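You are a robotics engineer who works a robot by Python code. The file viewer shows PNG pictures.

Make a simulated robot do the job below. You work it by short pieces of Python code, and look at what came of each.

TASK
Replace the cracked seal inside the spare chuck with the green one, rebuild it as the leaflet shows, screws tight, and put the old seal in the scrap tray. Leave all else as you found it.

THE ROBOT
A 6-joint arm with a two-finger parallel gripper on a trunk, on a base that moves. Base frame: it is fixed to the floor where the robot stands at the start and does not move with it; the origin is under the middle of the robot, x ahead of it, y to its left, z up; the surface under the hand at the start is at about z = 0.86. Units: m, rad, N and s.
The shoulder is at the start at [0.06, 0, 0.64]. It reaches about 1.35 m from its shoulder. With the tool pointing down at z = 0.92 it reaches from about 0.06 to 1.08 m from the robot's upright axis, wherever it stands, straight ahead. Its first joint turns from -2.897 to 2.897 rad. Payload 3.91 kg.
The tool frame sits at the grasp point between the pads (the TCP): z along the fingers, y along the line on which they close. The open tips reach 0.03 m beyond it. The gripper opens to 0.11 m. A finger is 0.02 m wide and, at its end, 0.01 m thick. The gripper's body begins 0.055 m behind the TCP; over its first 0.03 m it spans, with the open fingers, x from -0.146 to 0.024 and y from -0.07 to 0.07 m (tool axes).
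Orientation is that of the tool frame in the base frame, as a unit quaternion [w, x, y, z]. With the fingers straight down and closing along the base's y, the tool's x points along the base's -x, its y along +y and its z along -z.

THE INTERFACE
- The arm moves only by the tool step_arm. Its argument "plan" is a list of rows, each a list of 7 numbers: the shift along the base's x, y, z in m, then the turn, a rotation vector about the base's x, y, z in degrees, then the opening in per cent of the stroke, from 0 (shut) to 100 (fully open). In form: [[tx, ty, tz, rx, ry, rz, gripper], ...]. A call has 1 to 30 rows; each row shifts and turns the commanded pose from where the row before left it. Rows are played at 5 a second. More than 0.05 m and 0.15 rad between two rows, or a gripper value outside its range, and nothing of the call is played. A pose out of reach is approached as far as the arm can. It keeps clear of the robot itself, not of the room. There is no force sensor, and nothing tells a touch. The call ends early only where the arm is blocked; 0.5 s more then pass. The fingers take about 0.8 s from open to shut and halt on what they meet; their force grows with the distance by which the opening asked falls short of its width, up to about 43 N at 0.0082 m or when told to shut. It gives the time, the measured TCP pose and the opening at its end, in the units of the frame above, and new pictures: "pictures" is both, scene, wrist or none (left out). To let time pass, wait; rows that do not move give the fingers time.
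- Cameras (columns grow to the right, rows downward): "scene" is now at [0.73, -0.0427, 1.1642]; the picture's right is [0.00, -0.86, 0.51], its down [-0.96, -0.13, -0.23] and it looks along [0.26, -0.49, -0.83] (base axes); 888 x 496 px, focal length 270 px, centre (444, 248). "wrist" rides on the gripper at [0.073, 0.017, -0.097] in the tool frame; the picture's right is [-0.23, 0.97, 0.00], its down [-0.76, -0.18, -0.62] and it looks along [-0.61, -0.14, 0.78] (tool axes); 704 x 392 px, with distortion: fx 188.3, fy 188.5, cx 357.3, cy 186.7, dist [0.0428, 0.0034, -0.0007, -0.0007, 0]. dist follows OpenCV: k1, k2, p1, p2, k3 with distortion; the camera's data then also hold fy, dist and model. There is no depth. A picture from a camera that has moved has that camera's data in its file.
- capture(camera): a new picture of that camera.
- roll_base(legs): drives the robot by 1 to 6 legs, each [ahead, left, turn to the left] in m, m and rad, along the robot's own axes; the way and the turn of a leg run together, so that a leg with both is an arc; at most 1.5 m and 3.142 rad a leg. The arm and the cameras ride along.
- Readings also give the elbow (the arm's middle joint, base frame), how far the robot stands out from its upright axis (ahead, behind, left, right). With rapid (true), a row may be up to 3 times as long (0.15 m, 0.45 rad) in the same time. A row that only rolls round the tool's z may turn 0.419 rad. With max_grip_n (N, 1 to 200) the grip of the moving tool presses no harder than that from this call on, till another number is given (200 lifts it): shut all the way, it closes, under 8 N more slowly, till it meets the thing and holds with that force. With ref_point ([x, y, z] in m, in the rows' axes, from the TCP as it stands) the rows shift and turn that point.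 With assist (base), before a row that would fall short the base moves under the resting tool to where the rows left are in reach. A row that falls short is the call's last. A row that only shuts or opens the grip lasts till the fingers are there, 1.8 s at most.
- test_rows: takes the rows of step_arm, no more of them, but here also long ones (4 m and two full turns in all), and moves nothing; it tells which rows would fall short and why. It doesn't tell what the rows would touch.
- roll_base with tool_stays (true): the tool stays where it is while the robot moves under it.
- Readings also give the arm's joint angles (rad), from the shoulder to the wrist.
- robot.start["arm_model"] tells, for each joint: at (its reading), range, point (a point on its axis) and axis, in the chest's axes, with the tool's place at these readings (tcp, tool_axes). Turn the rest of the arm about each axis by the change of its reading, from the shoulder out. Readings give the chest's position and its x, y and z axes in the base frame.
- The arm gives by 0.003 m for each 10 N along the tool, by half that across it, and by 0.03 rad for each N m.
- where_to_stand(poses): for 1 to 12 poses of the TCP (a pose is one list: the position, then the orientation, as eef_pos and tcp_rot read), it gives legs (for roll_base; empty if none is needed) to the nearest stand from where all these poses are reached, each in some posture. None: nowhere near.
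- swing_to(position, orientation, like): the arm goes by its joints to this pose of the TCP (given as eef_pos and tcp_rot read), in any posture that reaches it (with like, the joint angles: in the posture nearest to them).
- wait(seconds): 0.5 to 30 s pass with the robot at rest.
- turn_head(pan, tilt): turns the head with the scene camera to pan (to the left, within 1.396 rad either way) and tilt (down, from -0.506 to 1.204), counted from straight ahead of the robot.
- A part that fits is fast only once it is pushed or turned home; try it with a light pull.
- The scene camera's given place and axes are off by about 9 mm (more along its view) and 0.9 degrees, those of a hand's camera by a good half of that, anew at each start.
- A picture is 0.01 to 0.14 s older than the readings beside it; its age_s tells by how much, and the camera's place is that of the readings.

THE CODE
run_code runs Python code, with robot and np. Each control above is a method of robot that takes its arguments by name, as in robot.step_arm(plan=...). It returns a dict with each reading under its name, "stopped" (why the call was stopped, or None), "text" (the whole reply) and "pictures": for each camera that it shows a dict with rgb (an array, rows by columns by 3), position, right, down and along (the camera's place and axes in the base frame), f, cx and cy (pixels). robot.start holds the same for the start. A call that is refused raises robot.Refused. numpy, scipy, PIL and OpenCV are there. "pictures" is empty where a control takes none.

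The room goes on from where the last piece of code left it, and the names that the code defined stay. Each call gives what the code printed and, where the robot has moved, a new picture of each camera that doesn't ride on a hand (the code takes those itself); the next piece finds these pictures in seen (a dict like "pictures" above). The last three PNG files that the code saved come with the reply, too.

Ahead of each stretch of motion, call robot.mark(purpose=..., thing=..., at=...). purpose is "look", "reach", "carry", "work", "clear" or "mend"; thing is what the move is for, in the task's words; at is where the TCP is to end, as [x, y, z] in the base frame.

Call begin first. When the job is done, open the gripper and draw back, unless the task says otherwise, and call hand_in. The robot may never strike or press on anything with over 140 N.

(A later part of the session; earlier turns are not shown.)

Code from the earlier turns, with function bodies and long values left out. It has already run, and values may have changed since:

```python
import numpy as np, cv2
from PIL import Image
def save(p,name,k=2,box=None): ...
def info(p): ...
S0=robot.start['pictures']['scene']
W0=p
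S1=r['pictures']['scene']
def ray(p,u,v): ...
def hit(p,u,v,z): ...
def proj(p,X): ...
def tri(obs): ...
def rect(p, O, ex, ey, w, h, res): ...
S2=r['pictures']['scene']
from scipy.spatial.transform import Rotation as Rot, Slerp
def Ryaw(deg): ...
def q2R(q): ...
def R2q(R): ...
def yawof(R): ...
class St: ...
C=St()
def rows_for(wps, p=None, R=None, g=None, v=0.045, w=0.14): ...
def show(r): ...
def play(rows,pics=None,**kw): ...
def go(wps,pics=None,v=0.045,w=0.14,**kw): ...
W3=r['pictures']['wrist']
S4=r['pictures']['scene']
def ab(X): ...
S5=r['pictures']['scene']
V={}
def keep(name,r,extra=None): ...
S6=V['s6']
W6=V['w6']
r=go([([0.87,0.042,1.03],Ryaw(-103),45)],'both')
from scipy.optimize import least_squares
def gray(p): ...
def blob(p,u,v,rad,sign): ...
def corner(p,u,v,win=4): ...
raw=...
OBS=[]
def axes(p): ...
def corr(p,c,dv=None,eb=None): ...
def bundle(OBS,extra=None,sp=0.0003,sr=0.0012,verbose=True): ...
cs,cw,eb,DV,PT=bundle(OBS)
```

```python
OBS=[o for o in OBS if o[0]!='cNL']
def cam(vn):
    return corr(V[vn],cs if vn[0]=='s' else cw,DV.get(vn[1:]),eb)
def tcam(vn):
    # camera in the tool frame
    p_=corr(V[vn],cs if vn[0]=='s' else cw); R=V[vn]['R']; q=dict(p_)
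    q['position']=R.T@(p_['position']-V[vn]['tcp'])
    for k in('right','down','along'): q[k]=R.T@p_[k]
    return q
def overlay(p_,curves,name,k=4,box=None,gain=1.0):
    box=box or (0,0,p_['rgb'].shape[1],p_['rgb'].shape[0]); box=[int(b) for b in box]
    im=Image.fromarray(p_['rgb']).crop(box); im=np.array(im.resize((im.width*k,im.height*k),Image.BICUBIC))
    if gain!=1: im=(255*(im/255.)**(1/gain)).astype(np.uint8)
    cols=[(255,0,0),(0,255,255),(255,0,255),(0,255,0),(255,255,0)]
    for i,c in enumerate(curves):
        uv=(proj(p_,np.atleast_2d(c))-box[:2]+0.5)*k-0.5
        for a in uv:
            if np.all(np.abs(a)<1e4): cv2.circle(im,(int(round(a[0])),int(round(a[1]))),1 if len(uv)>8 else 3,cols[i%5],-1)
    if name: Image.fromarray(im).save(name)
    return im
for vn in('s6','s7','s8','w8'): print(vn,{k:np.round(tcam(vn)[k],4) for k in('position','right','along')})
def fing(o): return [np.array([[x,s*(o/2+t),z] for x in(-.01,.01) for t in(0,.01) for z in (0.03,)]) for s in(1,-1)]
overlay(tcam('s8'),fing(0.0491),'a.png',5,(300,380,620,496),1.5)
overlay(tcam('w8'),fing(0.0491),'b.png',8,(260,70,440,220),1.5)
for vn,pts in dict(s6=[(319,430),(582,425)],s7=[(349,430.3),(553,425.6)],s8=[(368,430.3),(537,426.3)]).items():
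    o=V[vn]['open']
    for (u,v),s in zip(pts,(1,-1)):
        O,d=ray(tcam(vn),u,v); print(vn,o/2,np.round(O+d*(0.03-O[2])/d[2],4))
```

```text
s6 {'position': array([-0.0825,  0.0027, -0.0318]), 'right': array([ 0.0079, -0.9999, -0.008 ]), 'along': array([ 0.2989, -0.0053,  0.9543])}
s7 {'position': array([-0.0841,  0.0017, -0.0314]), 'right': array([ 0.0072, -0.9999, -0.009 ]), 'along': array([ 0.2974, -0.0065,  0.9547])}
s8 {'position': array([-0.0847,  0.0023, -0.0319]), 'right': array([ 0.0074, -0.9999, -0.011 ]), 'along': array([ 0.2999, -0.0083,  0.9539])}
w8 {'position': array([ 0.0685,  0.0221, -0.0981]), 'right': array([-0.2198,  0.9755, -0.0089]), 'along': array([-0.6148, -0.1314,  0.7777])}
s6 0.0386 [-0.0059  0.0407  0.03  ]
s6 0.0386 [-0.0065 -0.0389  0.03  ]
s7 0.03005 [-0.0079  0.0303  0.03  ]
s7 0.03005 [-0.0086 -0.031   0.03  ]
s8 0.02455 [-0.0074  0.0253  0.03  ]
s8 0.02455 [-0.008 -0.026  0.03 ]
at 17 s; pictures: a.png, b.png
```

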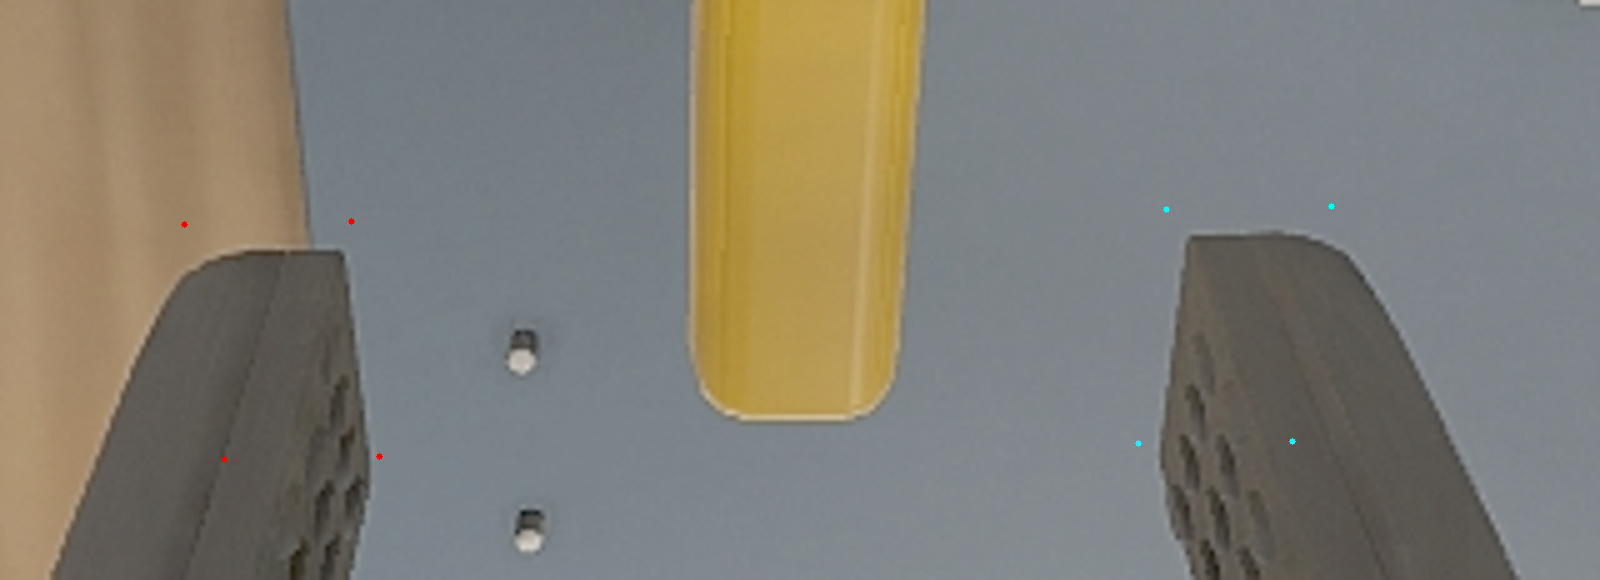

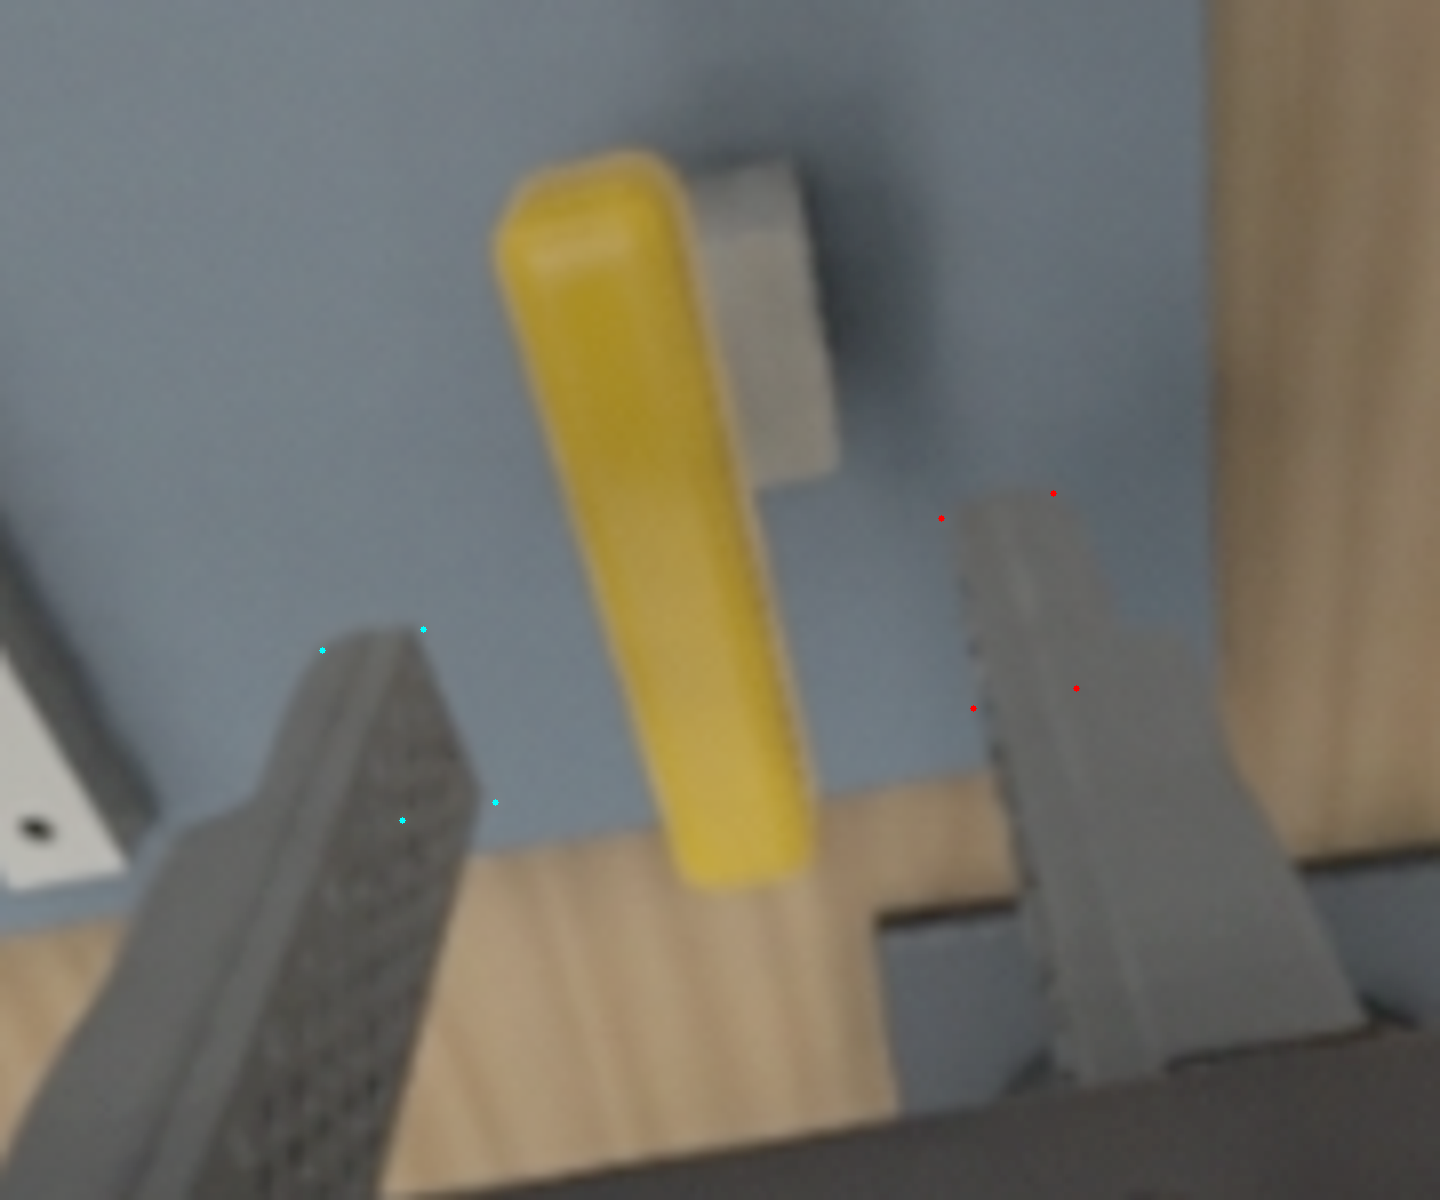

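```python
for vn in('s6','s7','s8','w6','w7','w8'):
    p_=V[vn]; M=axes(p_)
    print(vn,'vs reading',np.round(p_['R'].T@(p_['position']-p_['tcp'])*1000,1),np.round(Rot.from_matrix(p_['R'].T@M).as_euler('xyz')*1000,1),' vs cmd',np.round(p_['cR'].T@(p_['position']-p_['cp'])*1000,1),np.round(Rot.from_matrix(p_['cR'].T@M).as_euler('xyz')*1000,1))
for k in '678':
    a,b=V['s'+k],V['w'+k]; print(k,np.round(axes(b).T@(a['position']-b['position'])*1000,1),np.round(Rot.from_matrix(axes(b).T@axes(a)).as_rotvec()*1000,1))
r=robot.capture(camera='scene'); print(info(r['pictures']['scene']),r.keys()); print(info(seen['scene'])); print(info(V['s8']))
```

```text
s6 vs reading [-77.6   0.5 -24.4] [ -298.8    -3.  -1570. ]  vs cmd [-78.4  -1.4 -25.7] [-3.0150e+02  5.0000e-01 -1.5717e+03]
s7 vs reading [-79.1  -0.5 -24.1] [ -297.2    -1.9 -1570.7]  vs cmd [-79.5   1.1 -23.2] [-3.0310e+02  4.0000e-01 -1.5675e+03]
s8 vs reading [-79.7   0.1 -24.5] [ -299.8     0.  -1570.5]  vs cmd [-79.2   0.4 -22.3] [ -303.9     1.9 -1569.2]
w6 vs reading [ 73.5  17.8 -96.5] [-674.2    4.9 1800.5]  vs cmd [ 72.5  15.8 -98.1] [-6.7230e+02  8.0000e-01  1.7988e+03]
w7 vs reading [ 72.9  16.8 -97.8] [-6.7550e+02  1.2000e+00  1.8004e+03]  vs cmd [ 72.1  19.  -97.8] [-670.4   -2.4 1803.6]
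w8 vs reading [ 71.5  16.  -98.3] [-6.7280e+02  7.0000e-01  1.7994e+03]  vs cmd [ 71.7  16.7 -96.7] [-669.3   -2.  1800.7]
6 [ 17.3  73.  150.6] [   59.8 -1364.3  2576.8]
7 [ 17.7  72.5 152.6] [   64.2 -1363.3  2577.2]
8 [ 18.7  72.  151.8] [   60.9 -1363.2  2578.3]
{'position': [0.8526, -0.0353, 1.0523], 'right': [-0.974, 0.2265, 0.0019], 'down': [0.2167, 0.9293, 0.2992], 'along': [0.066, 0.2919, -0.9542], 'f': 270.1, 'cx': 444.0, 'cy': 248.0, 'age_s': 0.038} dict_keys(['stopped', 'text', 'taken', 'pictures'])
{'position': [0.8526, -0.0353, 1.0523], 'right': [-0.974, 0.2265, 0.0019], 'down': [0.2167, 0.9293, 0.2992], 'along': [0.066, 0.2919, -0.9542], 'f': 270.1, 'cx': 444.0, 'cy': 248.0, 'age_s': 0.038}
{'position': [0.8526, -0.0353, 1.0523], 'right': [-0.974, 0.2265, 0.0019], 'down': [0.2167, 0.9293, 0.2992], 'along': [0.066, 0.2919, -0.9542], 'f': 270.1, 'cx': 444.0, 'cy': 248.0, 'age_s': 0.038, 'tcp': [0.8705, 0.0425, 1.0281], 'R': [[0.2262, 0.9741, -0.0009], [0.9741, -0.2262, 0.0044], [0.0041, -0.0019, -1.0]], 'head': [0.0, 0.3], 'cam': 'scene', 'open': 0.0491, 'cp': [0.87, 0.042, 1.03], 'cR': [[0.225, 0.9744, 0.0], [0.9744, -0.225, 0.0], [0.0, 0.0, -1.0]]}
at 17 s; pictures: none, as the robot has not moved
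```

```python
from PIL import ImageDraw
def zoom(p_,u,v,hw=16,hh=None,k=12,gain=1.5,grid=5,marks=()):
    hh=hh or hw; u=int(round(u)); v=int(round(v)); box=(u-hw,v-hh,u+hw,v+hh)
    im=Image.fromarray(p_['rgb']).crop(box).resize((2*hw*k,2*hh*k),Image.BICUBIC)
    a=np.array(im)/255.
    if gain=='auto': a=np.clip((a-np.percentile(a,1))/(np.percentile(a,99)-np.percentile(a,1)),0,1)
    else: a=a**(1/gain)
    im=Image.fromarray((a*255).astype(np.uint8)); D=ImageDraw.Draw(im)
    if grid:
        for x in range(box[0],box[2]):
            if x%grid==0:
                X=(x-box[0]+.5)*k; D.text((X-8,0),str(x),fill=(255,255,0))
                for y in range(box[1],box[3]):
                    if y%grid==0: Y=(y-box[1]+.5)*k; D.ellipse((X-1,Y-1,X+1,Y+1),fill=(255,255,0))
        for y in range(box[1],box[3]):
            if y%grid==0: D.text((0,(y-box[1]+.5)*k-5),str(y),fill=(255,255,0))
    cols=[(255,0,0),(0,255,255),(255,0,255),(0,255,0),(255,160,0)]
    for i,m in enumerate(marks):
        m=np.atleast_2d(m); s=2.5 if len(m)<8 else 1
        for a_ in m:
            X,Y=(a_[0]-box[0]+.5)*k,(a_[1]-box[1]+.5)*k; D.ellipse((X-s,Y-s,X+s,Y+s),fill=cols[i%5])
    return im
def sheet(ims,name,nc=3):
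    w=max(i.width for i in ims);h=max(i.height for i in ims); nr=-(-len(ims)//nc)
    S=Image.new('RGB',(w*min(nc,len(ims)),h*nr))
    for i,im in enumerate(ims): S.paste(im,((i%nc)*w,(i//nc)*h))
    S.save(name)
sheet([zoom(V[vn],u,v,13,32,10,'auto') for vn,u,v in [('s6',322,453),('s6',578,450),('s7',351,453),('s7',551,450),('s8',370,453),('s8',535,450)]],'a.png',6)
sheet([zoom(V[vn],u,v,16,20,12,'auto') for vn,u,v in [('w0',278,167),('w0',428,133),('w6',298,163),('w6',403,139),('w8',315,159),('w8',382,143)]],'b.png',4)
```

```text
at 17 s; pictures: a.png, b.png
```

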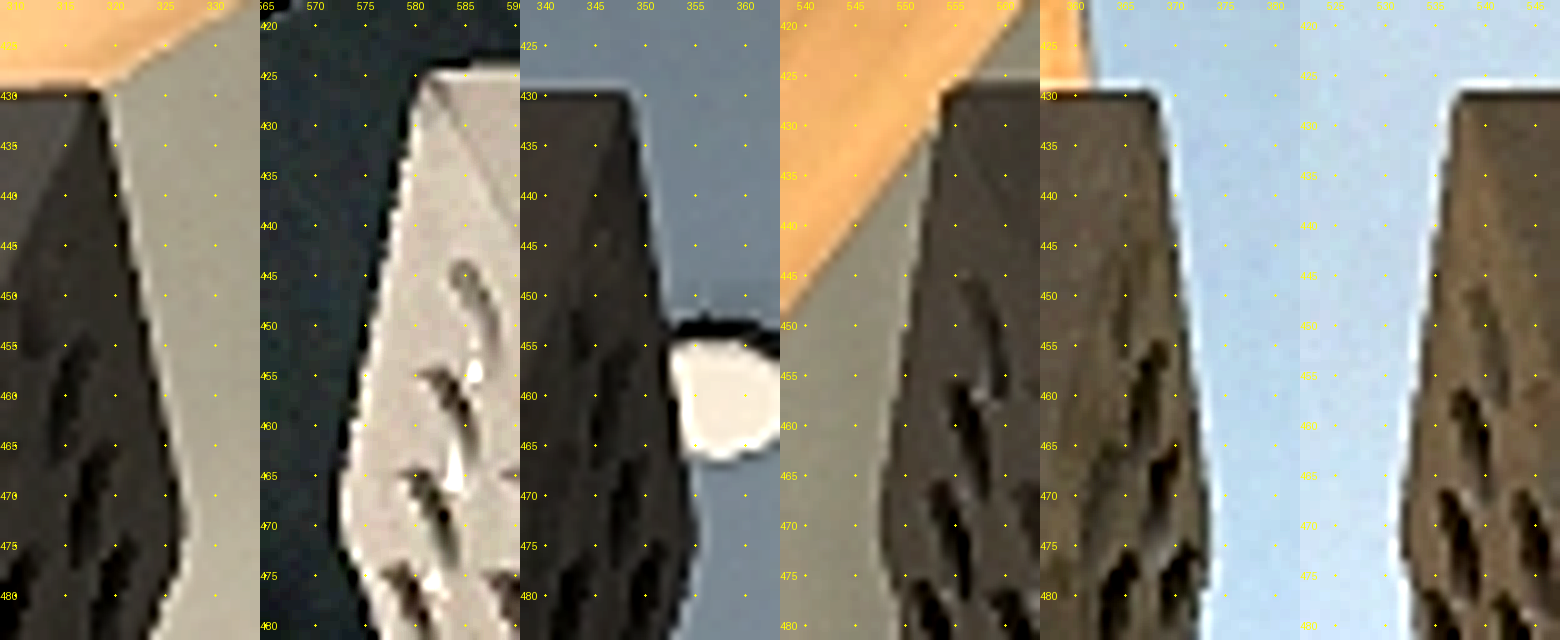

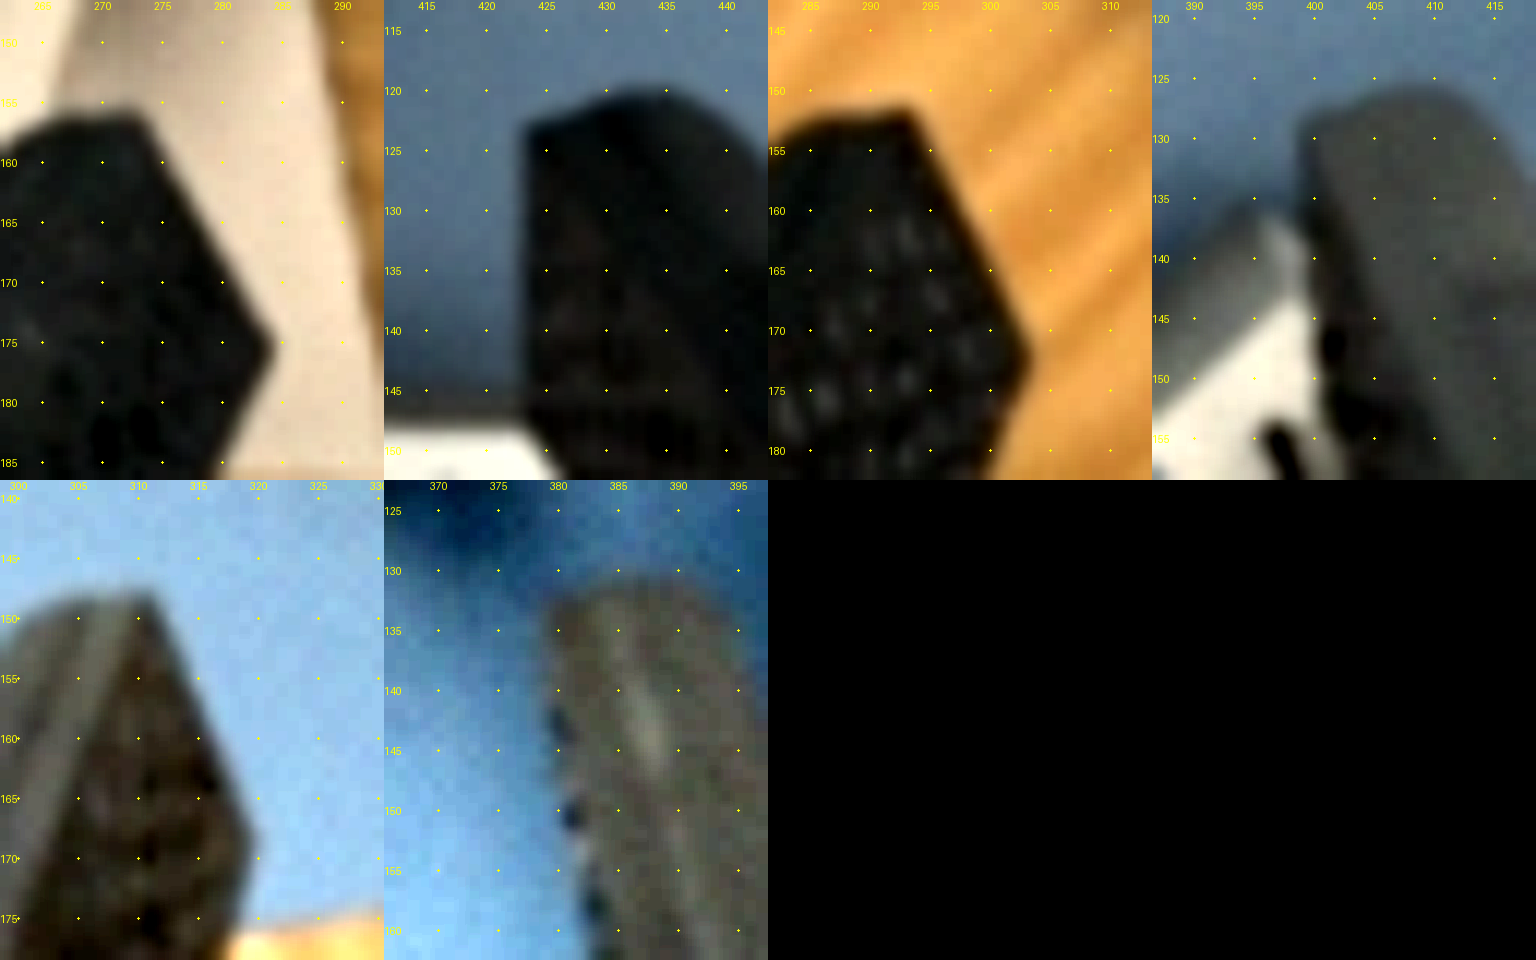

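```python
FO=[('s',.0772,1,-1,318.7,429.3),('s',.0772,1,1,327.2,473.5),('s',.0772,-1,-1,581,424.7),('s',.0772,-1,1,572.3,469.5),
('s',.0601,1,-1,348.5,429.3),('s',.0601,1,1,355.2,473.5),('s',.0601,-1,-1,553.7,425.8),('s',.0601,-1,1,547.4,470.5),
('s',.0491,1,-1,368.4,429.2),('s',.0491,1,1,373.7,473.5),('s',.0491,-1,-1,536.9,426.3),('s',.0491,-1,1,531.5,471),
('w',.1102,-1,1,273.2,155.3),('w',.1102,-1,-1,284.7,175.5),('w',.1102,1,1,423,122.7),
('w',.0772,-1,1,293.4,151),('w',.0772,-1,-1,303.7,172),('w',.0772,1,1,398.6,128.5),
('w',.0491,-1,1,311.3,147.6),('w',.0491,-1,-1,319.9,168.5),('w',.0491,1,1,378.6,133)]
def T_(R,p): T=np.eye(4); T[:3,:3]=R; T[:3,3]=p; return T
def Tv(x): return T_(Rot.from_rotvec(x[3:6]).as_matrix(),x[:3])
def Tcam(p_): return T_(axes(p_),p_['position'])
def Tmean(Ts): return T_(Rot.from_matrix([T[:3,:3] for T in Ts]).mean().as_matrix(),np.mean([T[:3,3] for T in Ts],0))
inv=np.linalg.inv
def rigid(vn): return 'head' in V[vn] and abs(V[vn]['head'][1]-0.3)<0.01 and abs(V[vn]['head'][0])<0.01
NOM={}
def nominal():
    for c in 'sw': NOM[c]=Tmean([inv(T_(V[vn]['R'],V[vn]['tcp']))@Tcam(V[vn]) for vn in V if vn[0]==c and rigid(vn)])
def reading(k):
    Ts=[]
    for c in 'sw':
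        if c+k in V: Ts.append(Tcam(V[c+k])@inv(NOM[c])); q=V[c+k]
    return Tmean(Ts+[T_(q['R'],q['tcp'])])
def mk(base,T,intr):
    q=dict(base); q['position']=T[:3,3]; q['right'],q['down'],q['along']=T[:3,:3].T
    q['cx']=base['cx']+intr[0]; q['cy']=base['cy']+intr[1]; q['f']=base['f']*(1+intr[2]); q['fy']=base.get('fy',base['f'])*(1+intr[2]); return q
def worldadj(T,d): 
    Q=Rot.from_rotvec(d[3:]).as_matrix(); return T_(Q@T[:3,:3],T[:3,3]+d[:3])
K=St()
def bundle2(OBS,sp=0.0005,sr=0.0013,verbose=True,extra=None):
    nominal()
    cnt={}
    for o in OBS: cnt[o[0]]=cnt.get(o[0],0)+1
    OBS=[o for o in OBS if cnt[o[0]]>1]
    pts=sorted({o[0] for o in OBS}); vs=sorted({o[1] for o in OBS}); kk=lambda vn: vn[1:] if rigid(vn) else vn
    ks=sorted({kk(v) for v in vs}); RD={kk(v):reading(v[1:]) if rigid(v) else Tcam(V[v]) for v in vs}
    X0=np.array([PT[n] if n in PT else tri([(V[o[1]],o[2],o[3]) for o in OBS if o[0]==n])[0] for n in pts])
    byv={vn:[o for o in OBS if o[1]==vn] for vn in vs}
    idx={vn:np.array([pts.index(o[0]) for o in byv[vn]]) for vn in vs}; uvs={vn:np.array([o[2:5] for o in byv[vn]]) for vn in vs}
    fo={c:np.array([o[1:] for o in FO if o[0]==c]) for c in 'sw'}
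    N=36
    def un(x): return dict(s=x[:9],w=x[9:18]),dict(s=x[18:24],w=x[24:30]),x[30:33],x[33:36],x[N:N+6*len(ks)].reshape(-1,6),x[N+6*len(ks):].reshape(-1,3)
    pr=np.array([.008,.008,.008,.012,.012,.012,.6,.6,.002])
    def getcam(vn,c,dn,eb,dv):
        cc=c[vn[0]]; T=worldadj(RD[kk(vn)],dv[ks.index(kk(vn))])
        if rigid(vn): T=T@NOM[vn[0]]@Tv(cc[:6])
        else:
            T=T@Tv(cc[:6])@Tv(dn[vn[0]])
            if V[vn].get('early'): T=Tv(np.array([eb[0],eb[1],0,0,0,eb[2]]))@T
        return mk(V[vn],T,cc[6:])
    def f(x):
        c,dn,eb,fg,dv,X=un(x); out=[]
        for vn in vs: out.append(((proj(getcam(vn,c,dn,eb,dv),X[idx[vn]])-uvs[vn][:,:2])/uvs[vn][:,2:]).ravel())
        for s in 'sw':
            F=fo[s]; P=np.stack([F[:,2]*(0.0095+fg[0]),F[:,1]*(F[:,0]/2+fg[1]),0*F[:,0]+0.03+fg[2]],1)
            out.append(((proj(mk(V[s+'8'],NOM[s]@Tv(c[s][:6]),c[s][6:]),P)-F[:,3:])/0.6).ravel())
        out+=[c['s']/pr,c['w']/pr,dn['s']/([.0004]*3+[.001]*3),dn['w']/([.0004]*3+[.001]*3),eb/.002,fg/.001,(dv/([sp]*3+[sr]*3)).ravel()]
        if extra: out.append(extra(dict(zip(pts,X))))
        return np.concatenate(out)
    x0=np.concatenate([np.zeros(N+6*len(ks)),X0.ravel()])
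    sol=least_squares(f,x0,loss='soft_l1',f_scale=2,x_scale='jac')
    c,dn,eb,fg,dv,X=un(sol.x); sd=np.sqrt(np.diag(np.linalg.inv(sol.jac.T@sol.jac)))
    K.T={s:NOM[s]@Tv(c[s][:6]) for s in 'sw'}; K.intr={s:c[s][6:] for s in 'sw'}
    K.pose={k:worldadj(RD[k],d_) for k,d_ in zip(ks,dv) if k not in V}; K.cams={vn:getcam(vn,c,dn,eb,dv) for vn in vs if not rigid(vn)}
    PT.update(zip(pts,X))
    if verbose:
        print('cost',sol.cost,'n',len(sol.fun)-len(x0))
        m=[1000]*6+[1,1,1000]
        print('cs',np.round(c['s']*m,2),'+-',np.round(sd[:9]*m,2)); print('cw',np.round(c['w']*m,2),'+-',np.round(sd[9:18]*m,2)); print('eb',np.round(eb*1000,2),'fing',np.round(fg*1000,2))
        print('Ts',np.round(K.T['s'][:3,3],4),'Tw',np.round(K.T['w'][:3,3],4))
        for k,d_ in zip(ks,dv):
            s_=''
            if k in K.pose:
                q=V.get('s'+k,V.get('w'+k)); s_='vs cmd '+str(np.round((K.pose[k][:3,3]-q['cp'])*1000,1))+str(np.round(Rot.from_matrix(K.pose[k][:3,:3]@q['cR'].T).as_rotvec()*1000,1))
            print(k,np.round(d_*1000,1),s_)
        for vn in vs:
            e=proj(getcam(vn,c,dn,eb,dv),X[idx[vn]])-uvs[vn][:,:2]
            print(vn,'%.2f'%np.sqrt((e**2).mean()),[(byv[vn][i][0],np.round(e[i],1).tolist()) for i in range(len(e)) if np.abs(e[i]).max()>1.2],end='; ')
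        print()
        for n,x_ in zip(pts,X): print(n,np.round(x_,4),end='; ')
        print()
def pose(k): return K.pose[k] if k in K.pose else reading(k)
def cam(vn): return mk(V[vn],pose(vn[1:])@K.T[vn[0]],K.intr[vn[0]]) if rigid(vn) else K.cams[vn]
def tcam(vn): return mk(V[vn],K.T[vn[0]],K.intr[vn[0]])
bundle2(OBS)
def contour(p_,kind='yellow'):
    a=p_['rgb'].astype(float); s=(a[...,0]+a[...,1])/2-a[...,2]; m=((s/(a.sum(2)/3+10)>0.72)&(a[...,1]>0.6*a[...,0])&(a[...,0]>70)).astype(np.uint8)
    m=cv2.morphologyEx(m,cv2.MORPH_CLOSE,np.ones((3,3)))
    cs_,_=cv2.findContours(m,cv2.RETR_EXTERNAL,cv2.CHAIN_APPROX_NONE); c=max(cs_,key=cv2.contourArea)
    return cv2.convexHull(c)[:,0].astype(float)
dirs=np.stack([np.cos(np.arange(48)*np.pi/24),np.sin(np.arange(48)*np.pi/24)],1)
sph=np.random.RandomState(0).randn(300,3); sph/=np.linalg.norm(sph,axis=1)[:,None]
sg8=np.array([[i,j,k] for i in(-1,1) for j in(-1,1) for k in(-1,1)])
def hpts(x):
    P=(sg8[:,None]*(x[6:9]-x[9])+x[9]*sph[None]).reshape(-1,3)
    return x[:3]+P@(Ryaw(-103)@Rot.from_rotvec(x[3:6]).as_matrix()).T
hv=['s0','s1','s6','s7','s8','w8']; HC={vn:(contour(V[vn])@dirs.T).max(0)+0.4 for vn in hv}; CM={vn:cam(vn) for vn in hv}
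def fh(x): return np.concatenate([(proj(CM[vn],hpts(x))@dirs.T).max(0)-HC[vn] for vn in hv])
sol=least_squares(fh,[.87,.042,.96,0,0,0,.04,.008,.008,.003],x_scale=[.001]*3+[.01]*3+[.001]*4,loss='soft_l1'); HX=sol.x; print(np.round(HX,4),np.round(np.sqrt((sol.fun.reshape(len(hv),-1)**2).mean(1)),2))
sheet([zoom(V[vn],*proj(CM[vn],HX[:3]),100,100,2,1,0,[proj(CM[vn],hpts(HX))[np.argmax(proj(CM[vn],hpts(HX))@dirs.T,0)]]) for vn in hv],'a.png')
```

```text
cost 37.96426362451279 n 164
cs [-2.37 -3.99 -8.36 -6.03  9.88 10.99 -0.26 -0.52  0.29] +- [0.27 0.46 0.82 1.56 1.62 1.56 0.43 0.54 1.6 ]
cw [ 5.55  4.12  2.46 -7.88  7.62 -0.18 -0.93  0.01 -0.13] +- [0.4  0.68 0.86 3.49 1.92 1.84 0.39 0.51 1.84]
eb [-0.07 -0.21  0.15] fing [-0.04  0.71 -0.2 ]
Ts [-0.0851  0.0024 -0.0312] Tw [ 0.0668  0.0212 -0.0982]
6 [-0.3  0.4  0.3  0.4  0.7 -0.4] vs cmd [-1.5 -0.8  1.4][1.  4.1 1. ]
7 [-0.2 -0.1 -0.4 -0.3  0.3  1.1] vs cmd [ 1.3 -0.1 -0.8][ 4.2  3.8 -2.1]
8 [ 0.4 -0.3  0.2 -0.2 -0.3 -0.6] vs cmd [ 0.4 -0.3 -1.4][ 5.3  1.3 -1.6]
s0 [-0.   0.  -0.1  0.   0.1  0.1] 
s1 [-0.2 -0.1 -0.1  0.1 -0.1  0.1] 
s5 [ 0.2  0.   0.1  0.3 -0.5 -0.2] 
w0 [ 0.2  0.1 -0.   0.1 -0.4  0.1] 
s0 0.14 []; s1 0.28 []; s5 0.04 []; s6 0.13 []; s7 0.32 []; s8 0.17 []; w0 0.52 [('cNR', [1.3, 1.2])]; w6 0.14 []; w8 0.26 []; 
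cFL [1.0412 0.393  0.8644]; cFR [ 0.916  -0.075   0.8723]; cNR [ 0.6297 -0.0009  0.8707]; h1 [0.7428 0.1438 0.8884]; h2 [0.7316 0.1004 0.8885]; h3 [0.7203 0.057  0.8885]; h4 [0.7091 0.0135 0.8886]; l2 [0.7092 0.2917 0.8709]; p1 [0.987  0.3494 0.8741]; p2 [0.9735 0.2997 0.8752]; p3 [0.9611 0.2519 0.8751]; p4 [0.9488 0.2037 0.8748]; peg [0.8944 0.3513 0.8743]; r1 [0.7344 0.1582 0.8884]; r2 [0.6948 0.005  0.8886]; speg [0.8031 0.3766 0.8806]; 
[ 8.651e-01  3.980e-02  9.710e-01 -2.200e-02 -4.000e-04  2.690e-02
  3.890e-02  8.200e-03  9.400e-03  4.100e-03] [0.49 0.45 0.4  0.86 0.66 0.52]
at 17 s; pictures: a.png
```

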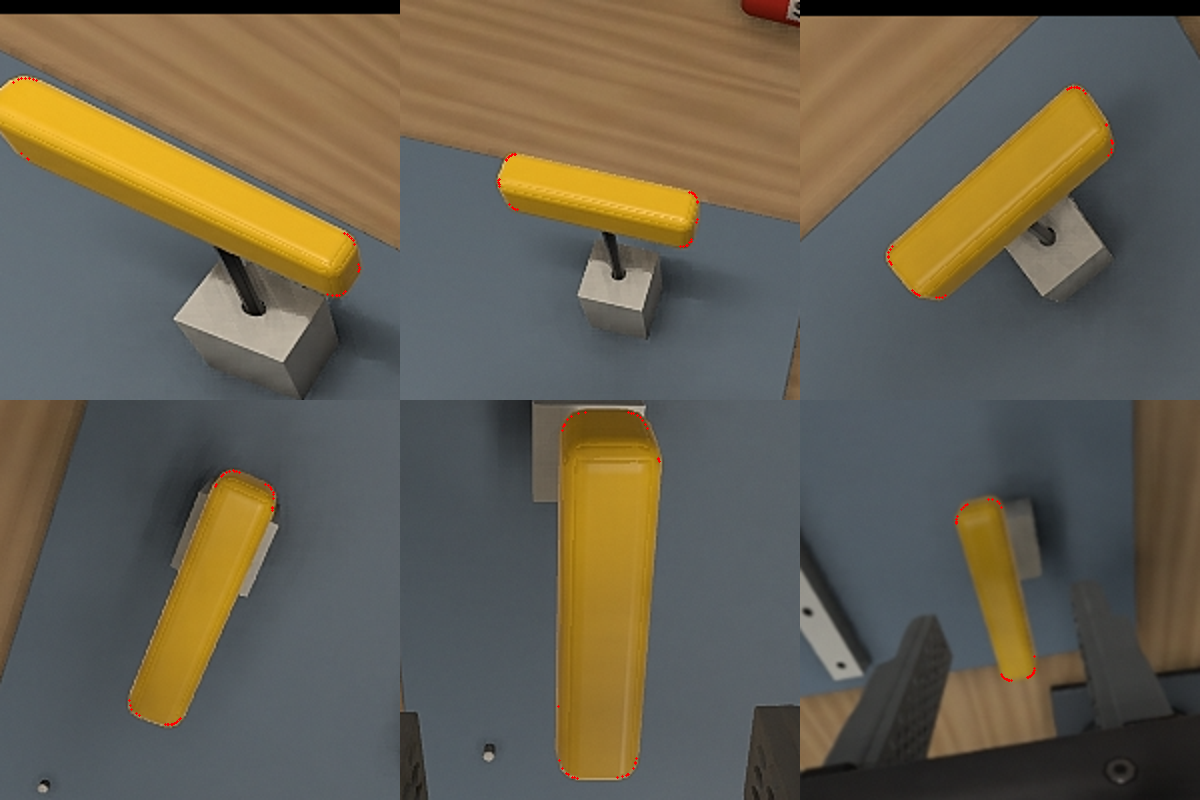

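```python
sheet([zoom(V[vn],u,v,20,20,10,1.3) for vn,u,v in [('s0',187,143),('s1',406,181),('s6',371,109),('s5',115,369)]],'a.png',4)
def tri2(d): return tri([(cam(vn),*uv) for vn,uv in d.items()])
print('hole',tri2(dict(s0=(189.5,146.5),s1=(407.3,184),s6=(372.5,110),s5=(120,369))))
sheet([zoom(V['s0'],458,182,45,45,9,1.6,10),zoom(V['s1'],656,150,55,50,8,1.6,10)],'b.png',2)
```

```text
hole (array([0.86485875, 0.03945377, 0.91128074]), [0.0003, 0.0004, 0.0003, 0.0008])
at 17 s; pictures: a.png, b.png
```

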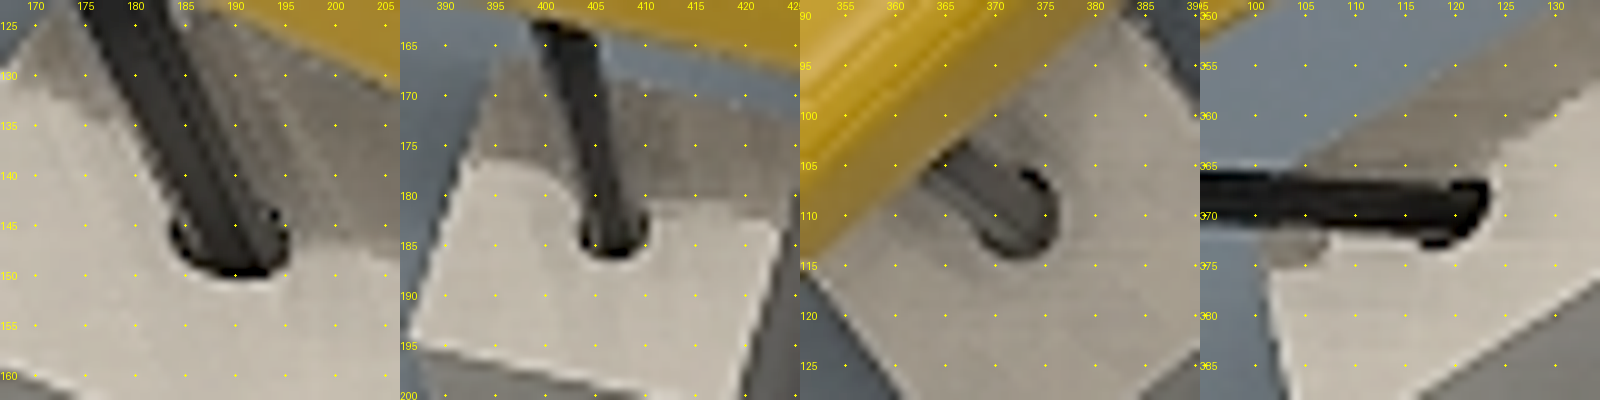

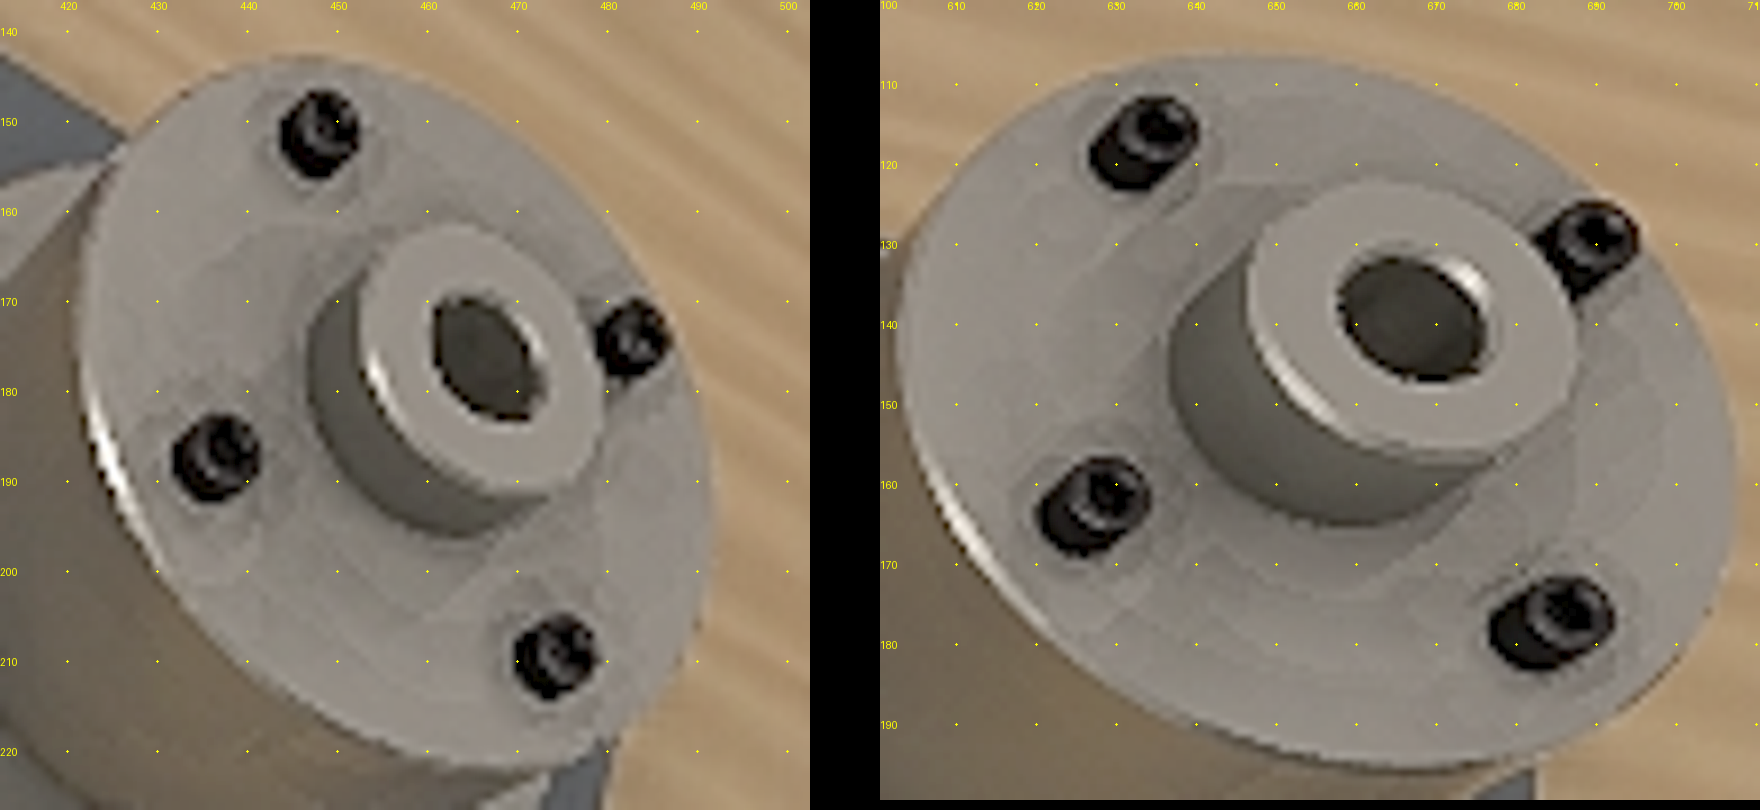

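```python
sc=dict(A=dict(s0=(448.7,150.7),s1=(635.3,116)),B=dict(s0=(483,174),s1=(690,129.5)),C=dict(s0=(437.5,186.5),s1=(629,161.3)),D=dict(s0=(475,209),s1=(686.8,176.2)),boss=dict(s0=(466.5,176.3),s1=(667.3,139)))
for n in sc: print(n,tri2(sc[n]))
C.R=C.R@Rot.from_rotvec([0,0.0045,0]).as_matrix()
robot.mark(purpose='reach',thing='hex key',at=[0.865,0.0396,0.975])
r=go([([0.865,0.0396,1.0],Ryaw(-104.5),36),([0.865,0.0396,0.975],None,30)],'both'); keep('9',r)
save(V['s9'],'a.png',2);save(V['w9'],'b.png',2)
```

```text
A (array([ 0.91142456, -0.17591879,  0.95019796]), [0.0001, 0.0001])
B (array([ 0.89492431, -0.22155243,  0.95199769]), [0.0002, 0.0002])
C (array([ 0.86491159, -0.16212261,  0.9488452 ]), [0.0, 0.0])
D (array([ 0.84868224, -0.2084557 ,  0.95068266]), [0.0001, 0.0001])
boss (array([ 0.8823183 , -0.19465676,  0.95594863]), [0.0001, 0.0001])
t 18.2 pos [0.8643, 0.041, 0.9724] err [-0.7  1.4 -2.6] yaw -104.54 zax [-0.006  -0.0021 -1.    ] open 0.0331 q [0.187, 0.061, 0.0, 1.684, -0.005, 1.396, 1.227] stopped None
at 18 s; pictures: scene, a.png, b.png
```

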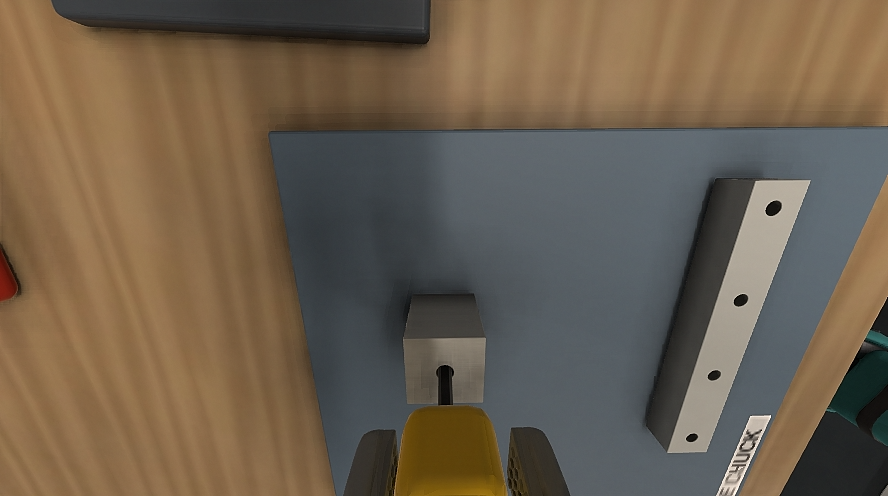

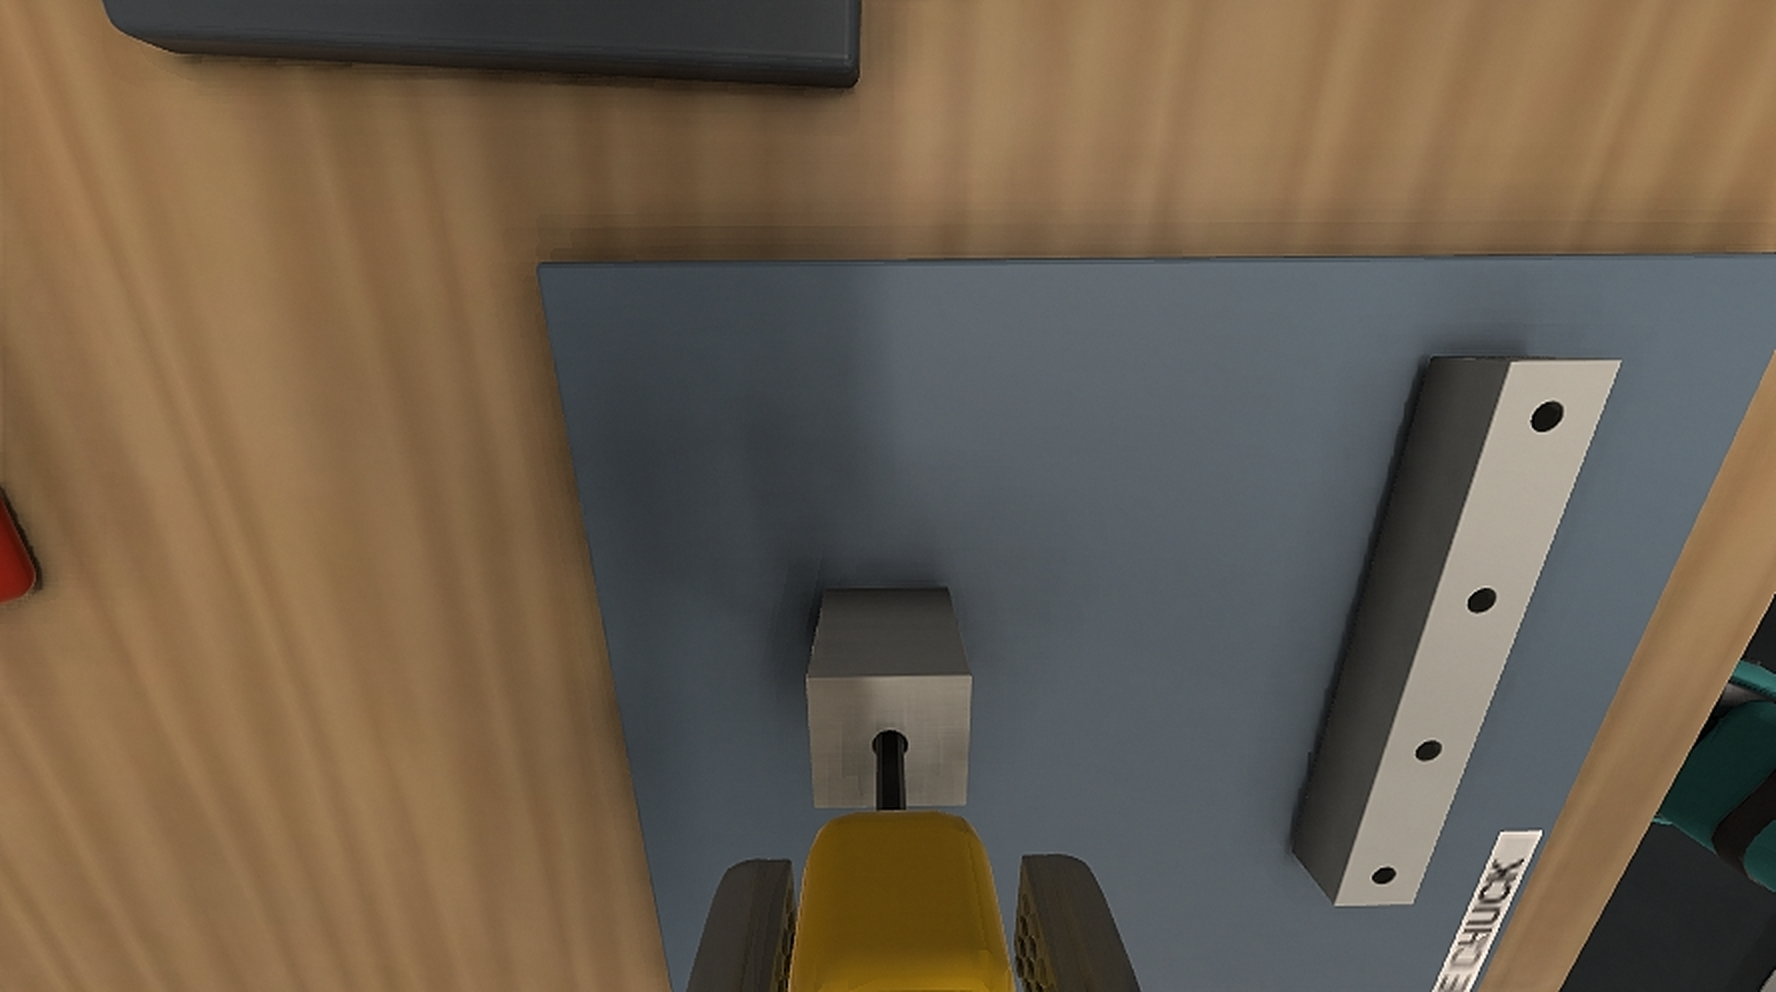

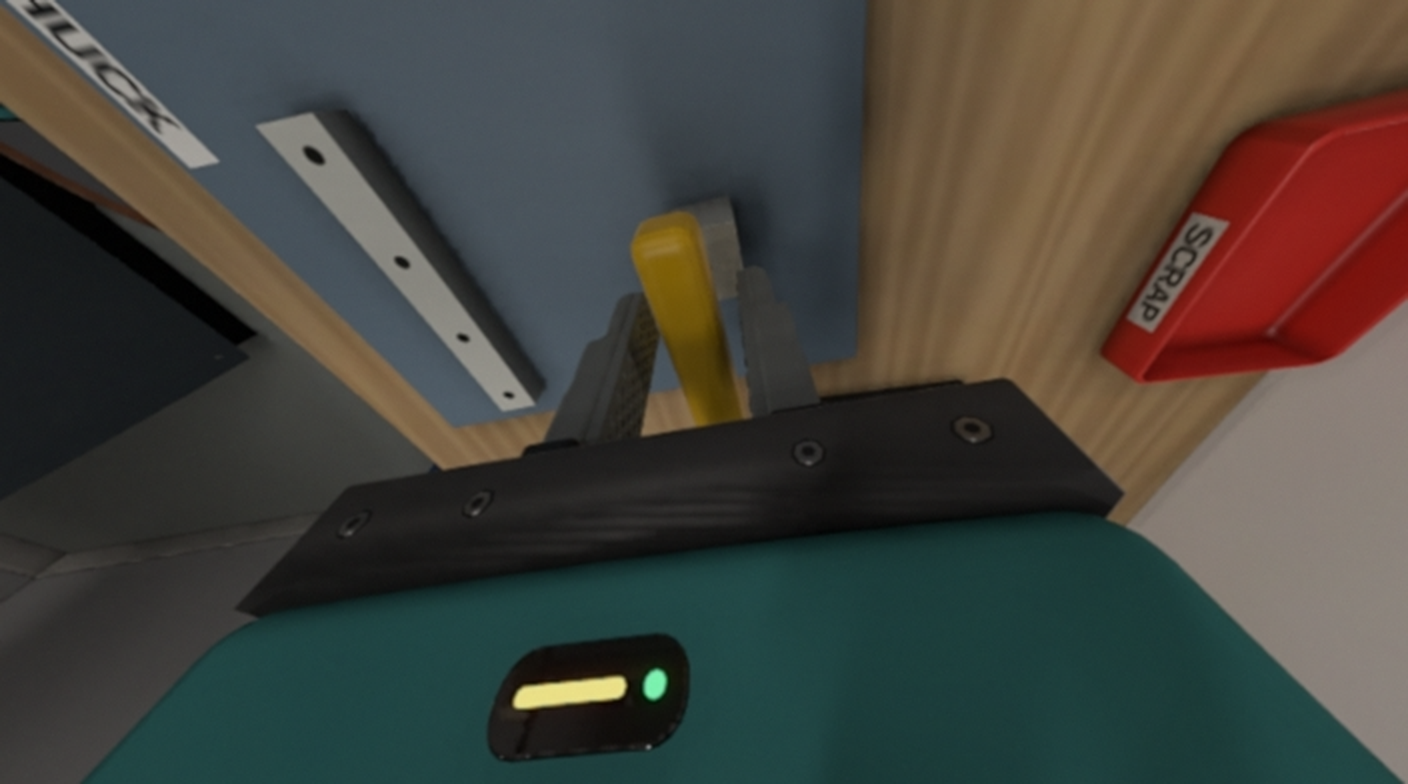

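```python
def autoobs(vn,names,tol=3.5):
    p_=cam(vn); out=[]
    for n in names:
        X=PT[n]; D=X-p_['position']; z=D@p_['along']
        if z<0.03: continue
        u,v=proj(p_,X)
        H,W_=p_['rgb'].shape[:2]
        if not(8<u<W_-8 and 8<v<H-8): continue
        s=p_['f']/z
        if n[0]=='h': uv=blob(p_,u,v,0.0036*s*np.linalg.norm(D)/z+2,-1); sg=0.25
        elif n in('peg','speg'): uv=blob(p_,u,v,0.011*s+2,1); sg=0.5
        elif n[0]=='p': uv=blob(p_,u,v,0.003*s+2,1); sg=0.4
        else: uv=corner(p_,u,v); sg=0.6
        if uv is None or np.hypot(uv[0]-u,uv[1]-v)>tol or not np.isfinite(uv[0]): print('skip',n,vn,uv,(u,v)); continue
        out.append((n,vn,uv[0],uv[1],sg))
    return out
OBS+=autoobs('s9',['h1','h2','h3','h4','r1','r2','cFR'])+autoobs('w9',['h1','h2','h3','h4','r1','r2','cNR'])+autoobs('w7',['h1','h2','h3','h4','r1','r2','cNR'])
OBS+=[('key','s0',189.5,146.3,.6),('key','s1',407,183.5,.6),('key','s6',372.3,110,.6),('key','s9',445,372.3,.6)]
bundle2(OBS,sp=0.0007,sr=0.002)
print(inv(pose('9'))@np.append(PT['key'],1))
```

```text
cost 45.27329582109593 n 209
cs [-2.57 -3.93 -8.4  -5.69  9.92 10.78 -0.4  -0.63  0.79] +- [0.27 0.43 0.85 1.74 1.65 1.63 0.41 0.5  1.51]
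cw [ 5.75  4.27  2.85 -7.75  7.73 -0.03 -0.84  0.14 -0.47] +- [0.38 0.65 0.85 2.88 1.91 1.91 0.35 0.45 1.76]
eb [-0.03 -0.11  0.05] fing [-0.04  0.69 -0.26]
Ts [-0.0851  0.0025 -0.0312] Tw [ 0.0665  0.0212 -0.0983]
6 [-0.2  0.5  0.4  0.2  1.2 -0.4] vs cmd [-1.3 -0.6  1.5][0.6 4.5 1. ]
7 [-0.2  0.  -0.3 -0.3  0.5  1.2] vs cmd [ 1.4 -0.  -0.8][ 4.   4.  -1.9]
8 [ 0.3 -0.2  0.3 -0.1 -0.4 -0.8] vs cmd [ 0.5 -0.4 -1.4][ 5.3  1.3 -1.8]
9 [-0.1 -0.3  0.  -0.9 -0.5  0.2] vs cmd [-1.   1.4 -2.3][-2.4  5.2 -0.6]
s0 [-0.   0.1 -0.2  0.3  0.4 -0.1] 
s1 [-0.3 -0.2 -0.2  0.6 -0.3  0.1] 
s5 [ 0.1  0.   0.2  0.5 -0.6 -0.1] 
w0 [ 0.3  0.1 -0.1  0.1 -0.5  0.3] 
s0 0.16 []; s1 0.26 []; s5 0.04 []; s6 0.12 []; s7 0.34 [('cNR', [-0.9, -1.3])]; s8 0.17 []; s9 0.07 []; w0 0.56 [('cNR', [1.2, 1.5])]; w6 0.12 []; w7 0.82 [('cNR', [-2.8, -0.4])]; w8 0.20 []; w9 0.12 []; 
cFL [1.0409 0.3929 0.8645]; cFR [ 0.9166 -0.0753  0.8703]; cNR [ 0.63   -0.0009  0.8709]; h1 [0.7428 0.144  0.8883]; h2 [0.7315 0.1005 0.8883]; h3 [0.7203 0.0571 0.8883]; h4 [0.709  0.0136 0.8884]; key [0.865  0.04   0.9108]; l2 [0.7091 0.2918 0.8707]; p1 [0.9868 0.3495 0.874 ]; p2 [0.9733 0.2998 0.8752]; p3 [0.9611 0.2521 0.875 ]; p4 [0.9488 0.2038 0.8747]; peg [0.8942 0.3512 0.8744]; r1 [0.7344 0.1584 0.8882]; r2 [0.6947 0.0051 0.8885]; speg [0.803  0.3763 0.8808]; 
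[-4.79225211e-04  1.51421193e-03  6.19048438e-02  1.00000000e+00]
at 18 s; pictures: none, as the robot has not moved
```

```python
robot.mark(purpose='reach',thing='hex key',at=[0.865,0.0396,0.973])
r=go([(C.p+[0.0007,-0.001,0],None,26),(None,None,0)],'both'); keep('10',r)
OBS+=autoobs('s10',['h1','h2','h3','h4','r1','r2','cFR'])+autoobs('w10',['h1','h2','h3','h4','r1','r2'])
OBS=[o for o in OBS if not(o[0]=='cNR' and o[1] in('w0','w7','s7'))]
def locate(k,obs,sp=0.0007,sr=0.002,verbose=True):
    RD=reading(k)
    def f(d):
        T=worldadj(RD,d); out=[d/([sp]*3+[sr]*3)]
        for c in 'sw':
            oo=[o for o in obs if o[1]==c+k]
            if oo:
                a=np.array([o[2:5] for o in oo]); out.append(((proj(mk(V[c+k],T@K.T[c],K.intr[c]),np.array([PT[o[0]] for o in oo]))-a[:,:2])/a[:,2:]).ravel())
        return np.concatenate(out)
    sol=least_squares(f,np.zeros(6),loss='soft_l1',f_scale=2,x_scale=.001); K.pose[k]=worldadj(RD,sol.x); q=V.get('s'+k,V.get('w'+k))
    if verbose: print('pose',k,np.round(K.pose[k][:3,3],4),'vs read',np.round(sol.x*1000,1),'vs cmd',np.round((K.pose[k][:3,3]-q['cp'])*1000,1),np.round(Rot.from_matrix(K.pose[k][:3,:3]@q['cR'].T).as_rotvec()*1000,1),'cost %.1f/%d'%(sol.cost,len(sol.fun)-6))
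    return K.pose[k]
locate('10',OBS); print(inv(pose('10'))@np.append(PT['key'],1))
save(V['s10'],'a.png',4,(340,280,560,496))
```

```text
t 19.3 pos [0.8655, 0.04, 0.9731] err [-0.2  1.4 -1.9] yaw -104.54 zax [-0.004   0.0019 -1.    ] open 0.017 q [0.188, 0.065, 0.0, 1.677, -0.002, 1.401, 1.225] stopped None
pose 10 [0.8652 0.0392 0.9735] vs read [-0.  -0.2  0.5 -0.6 -0.2 -1.2] vs cmd [-0.5  0.6 -1.5] [ 1.8  5.2 -1.9] cost 1.7/26
[6.62015330e-04 3.14513304e-05 6.27235667e-02 1.00000000e+00]
at 19 s; pictures: scene, a.png
```

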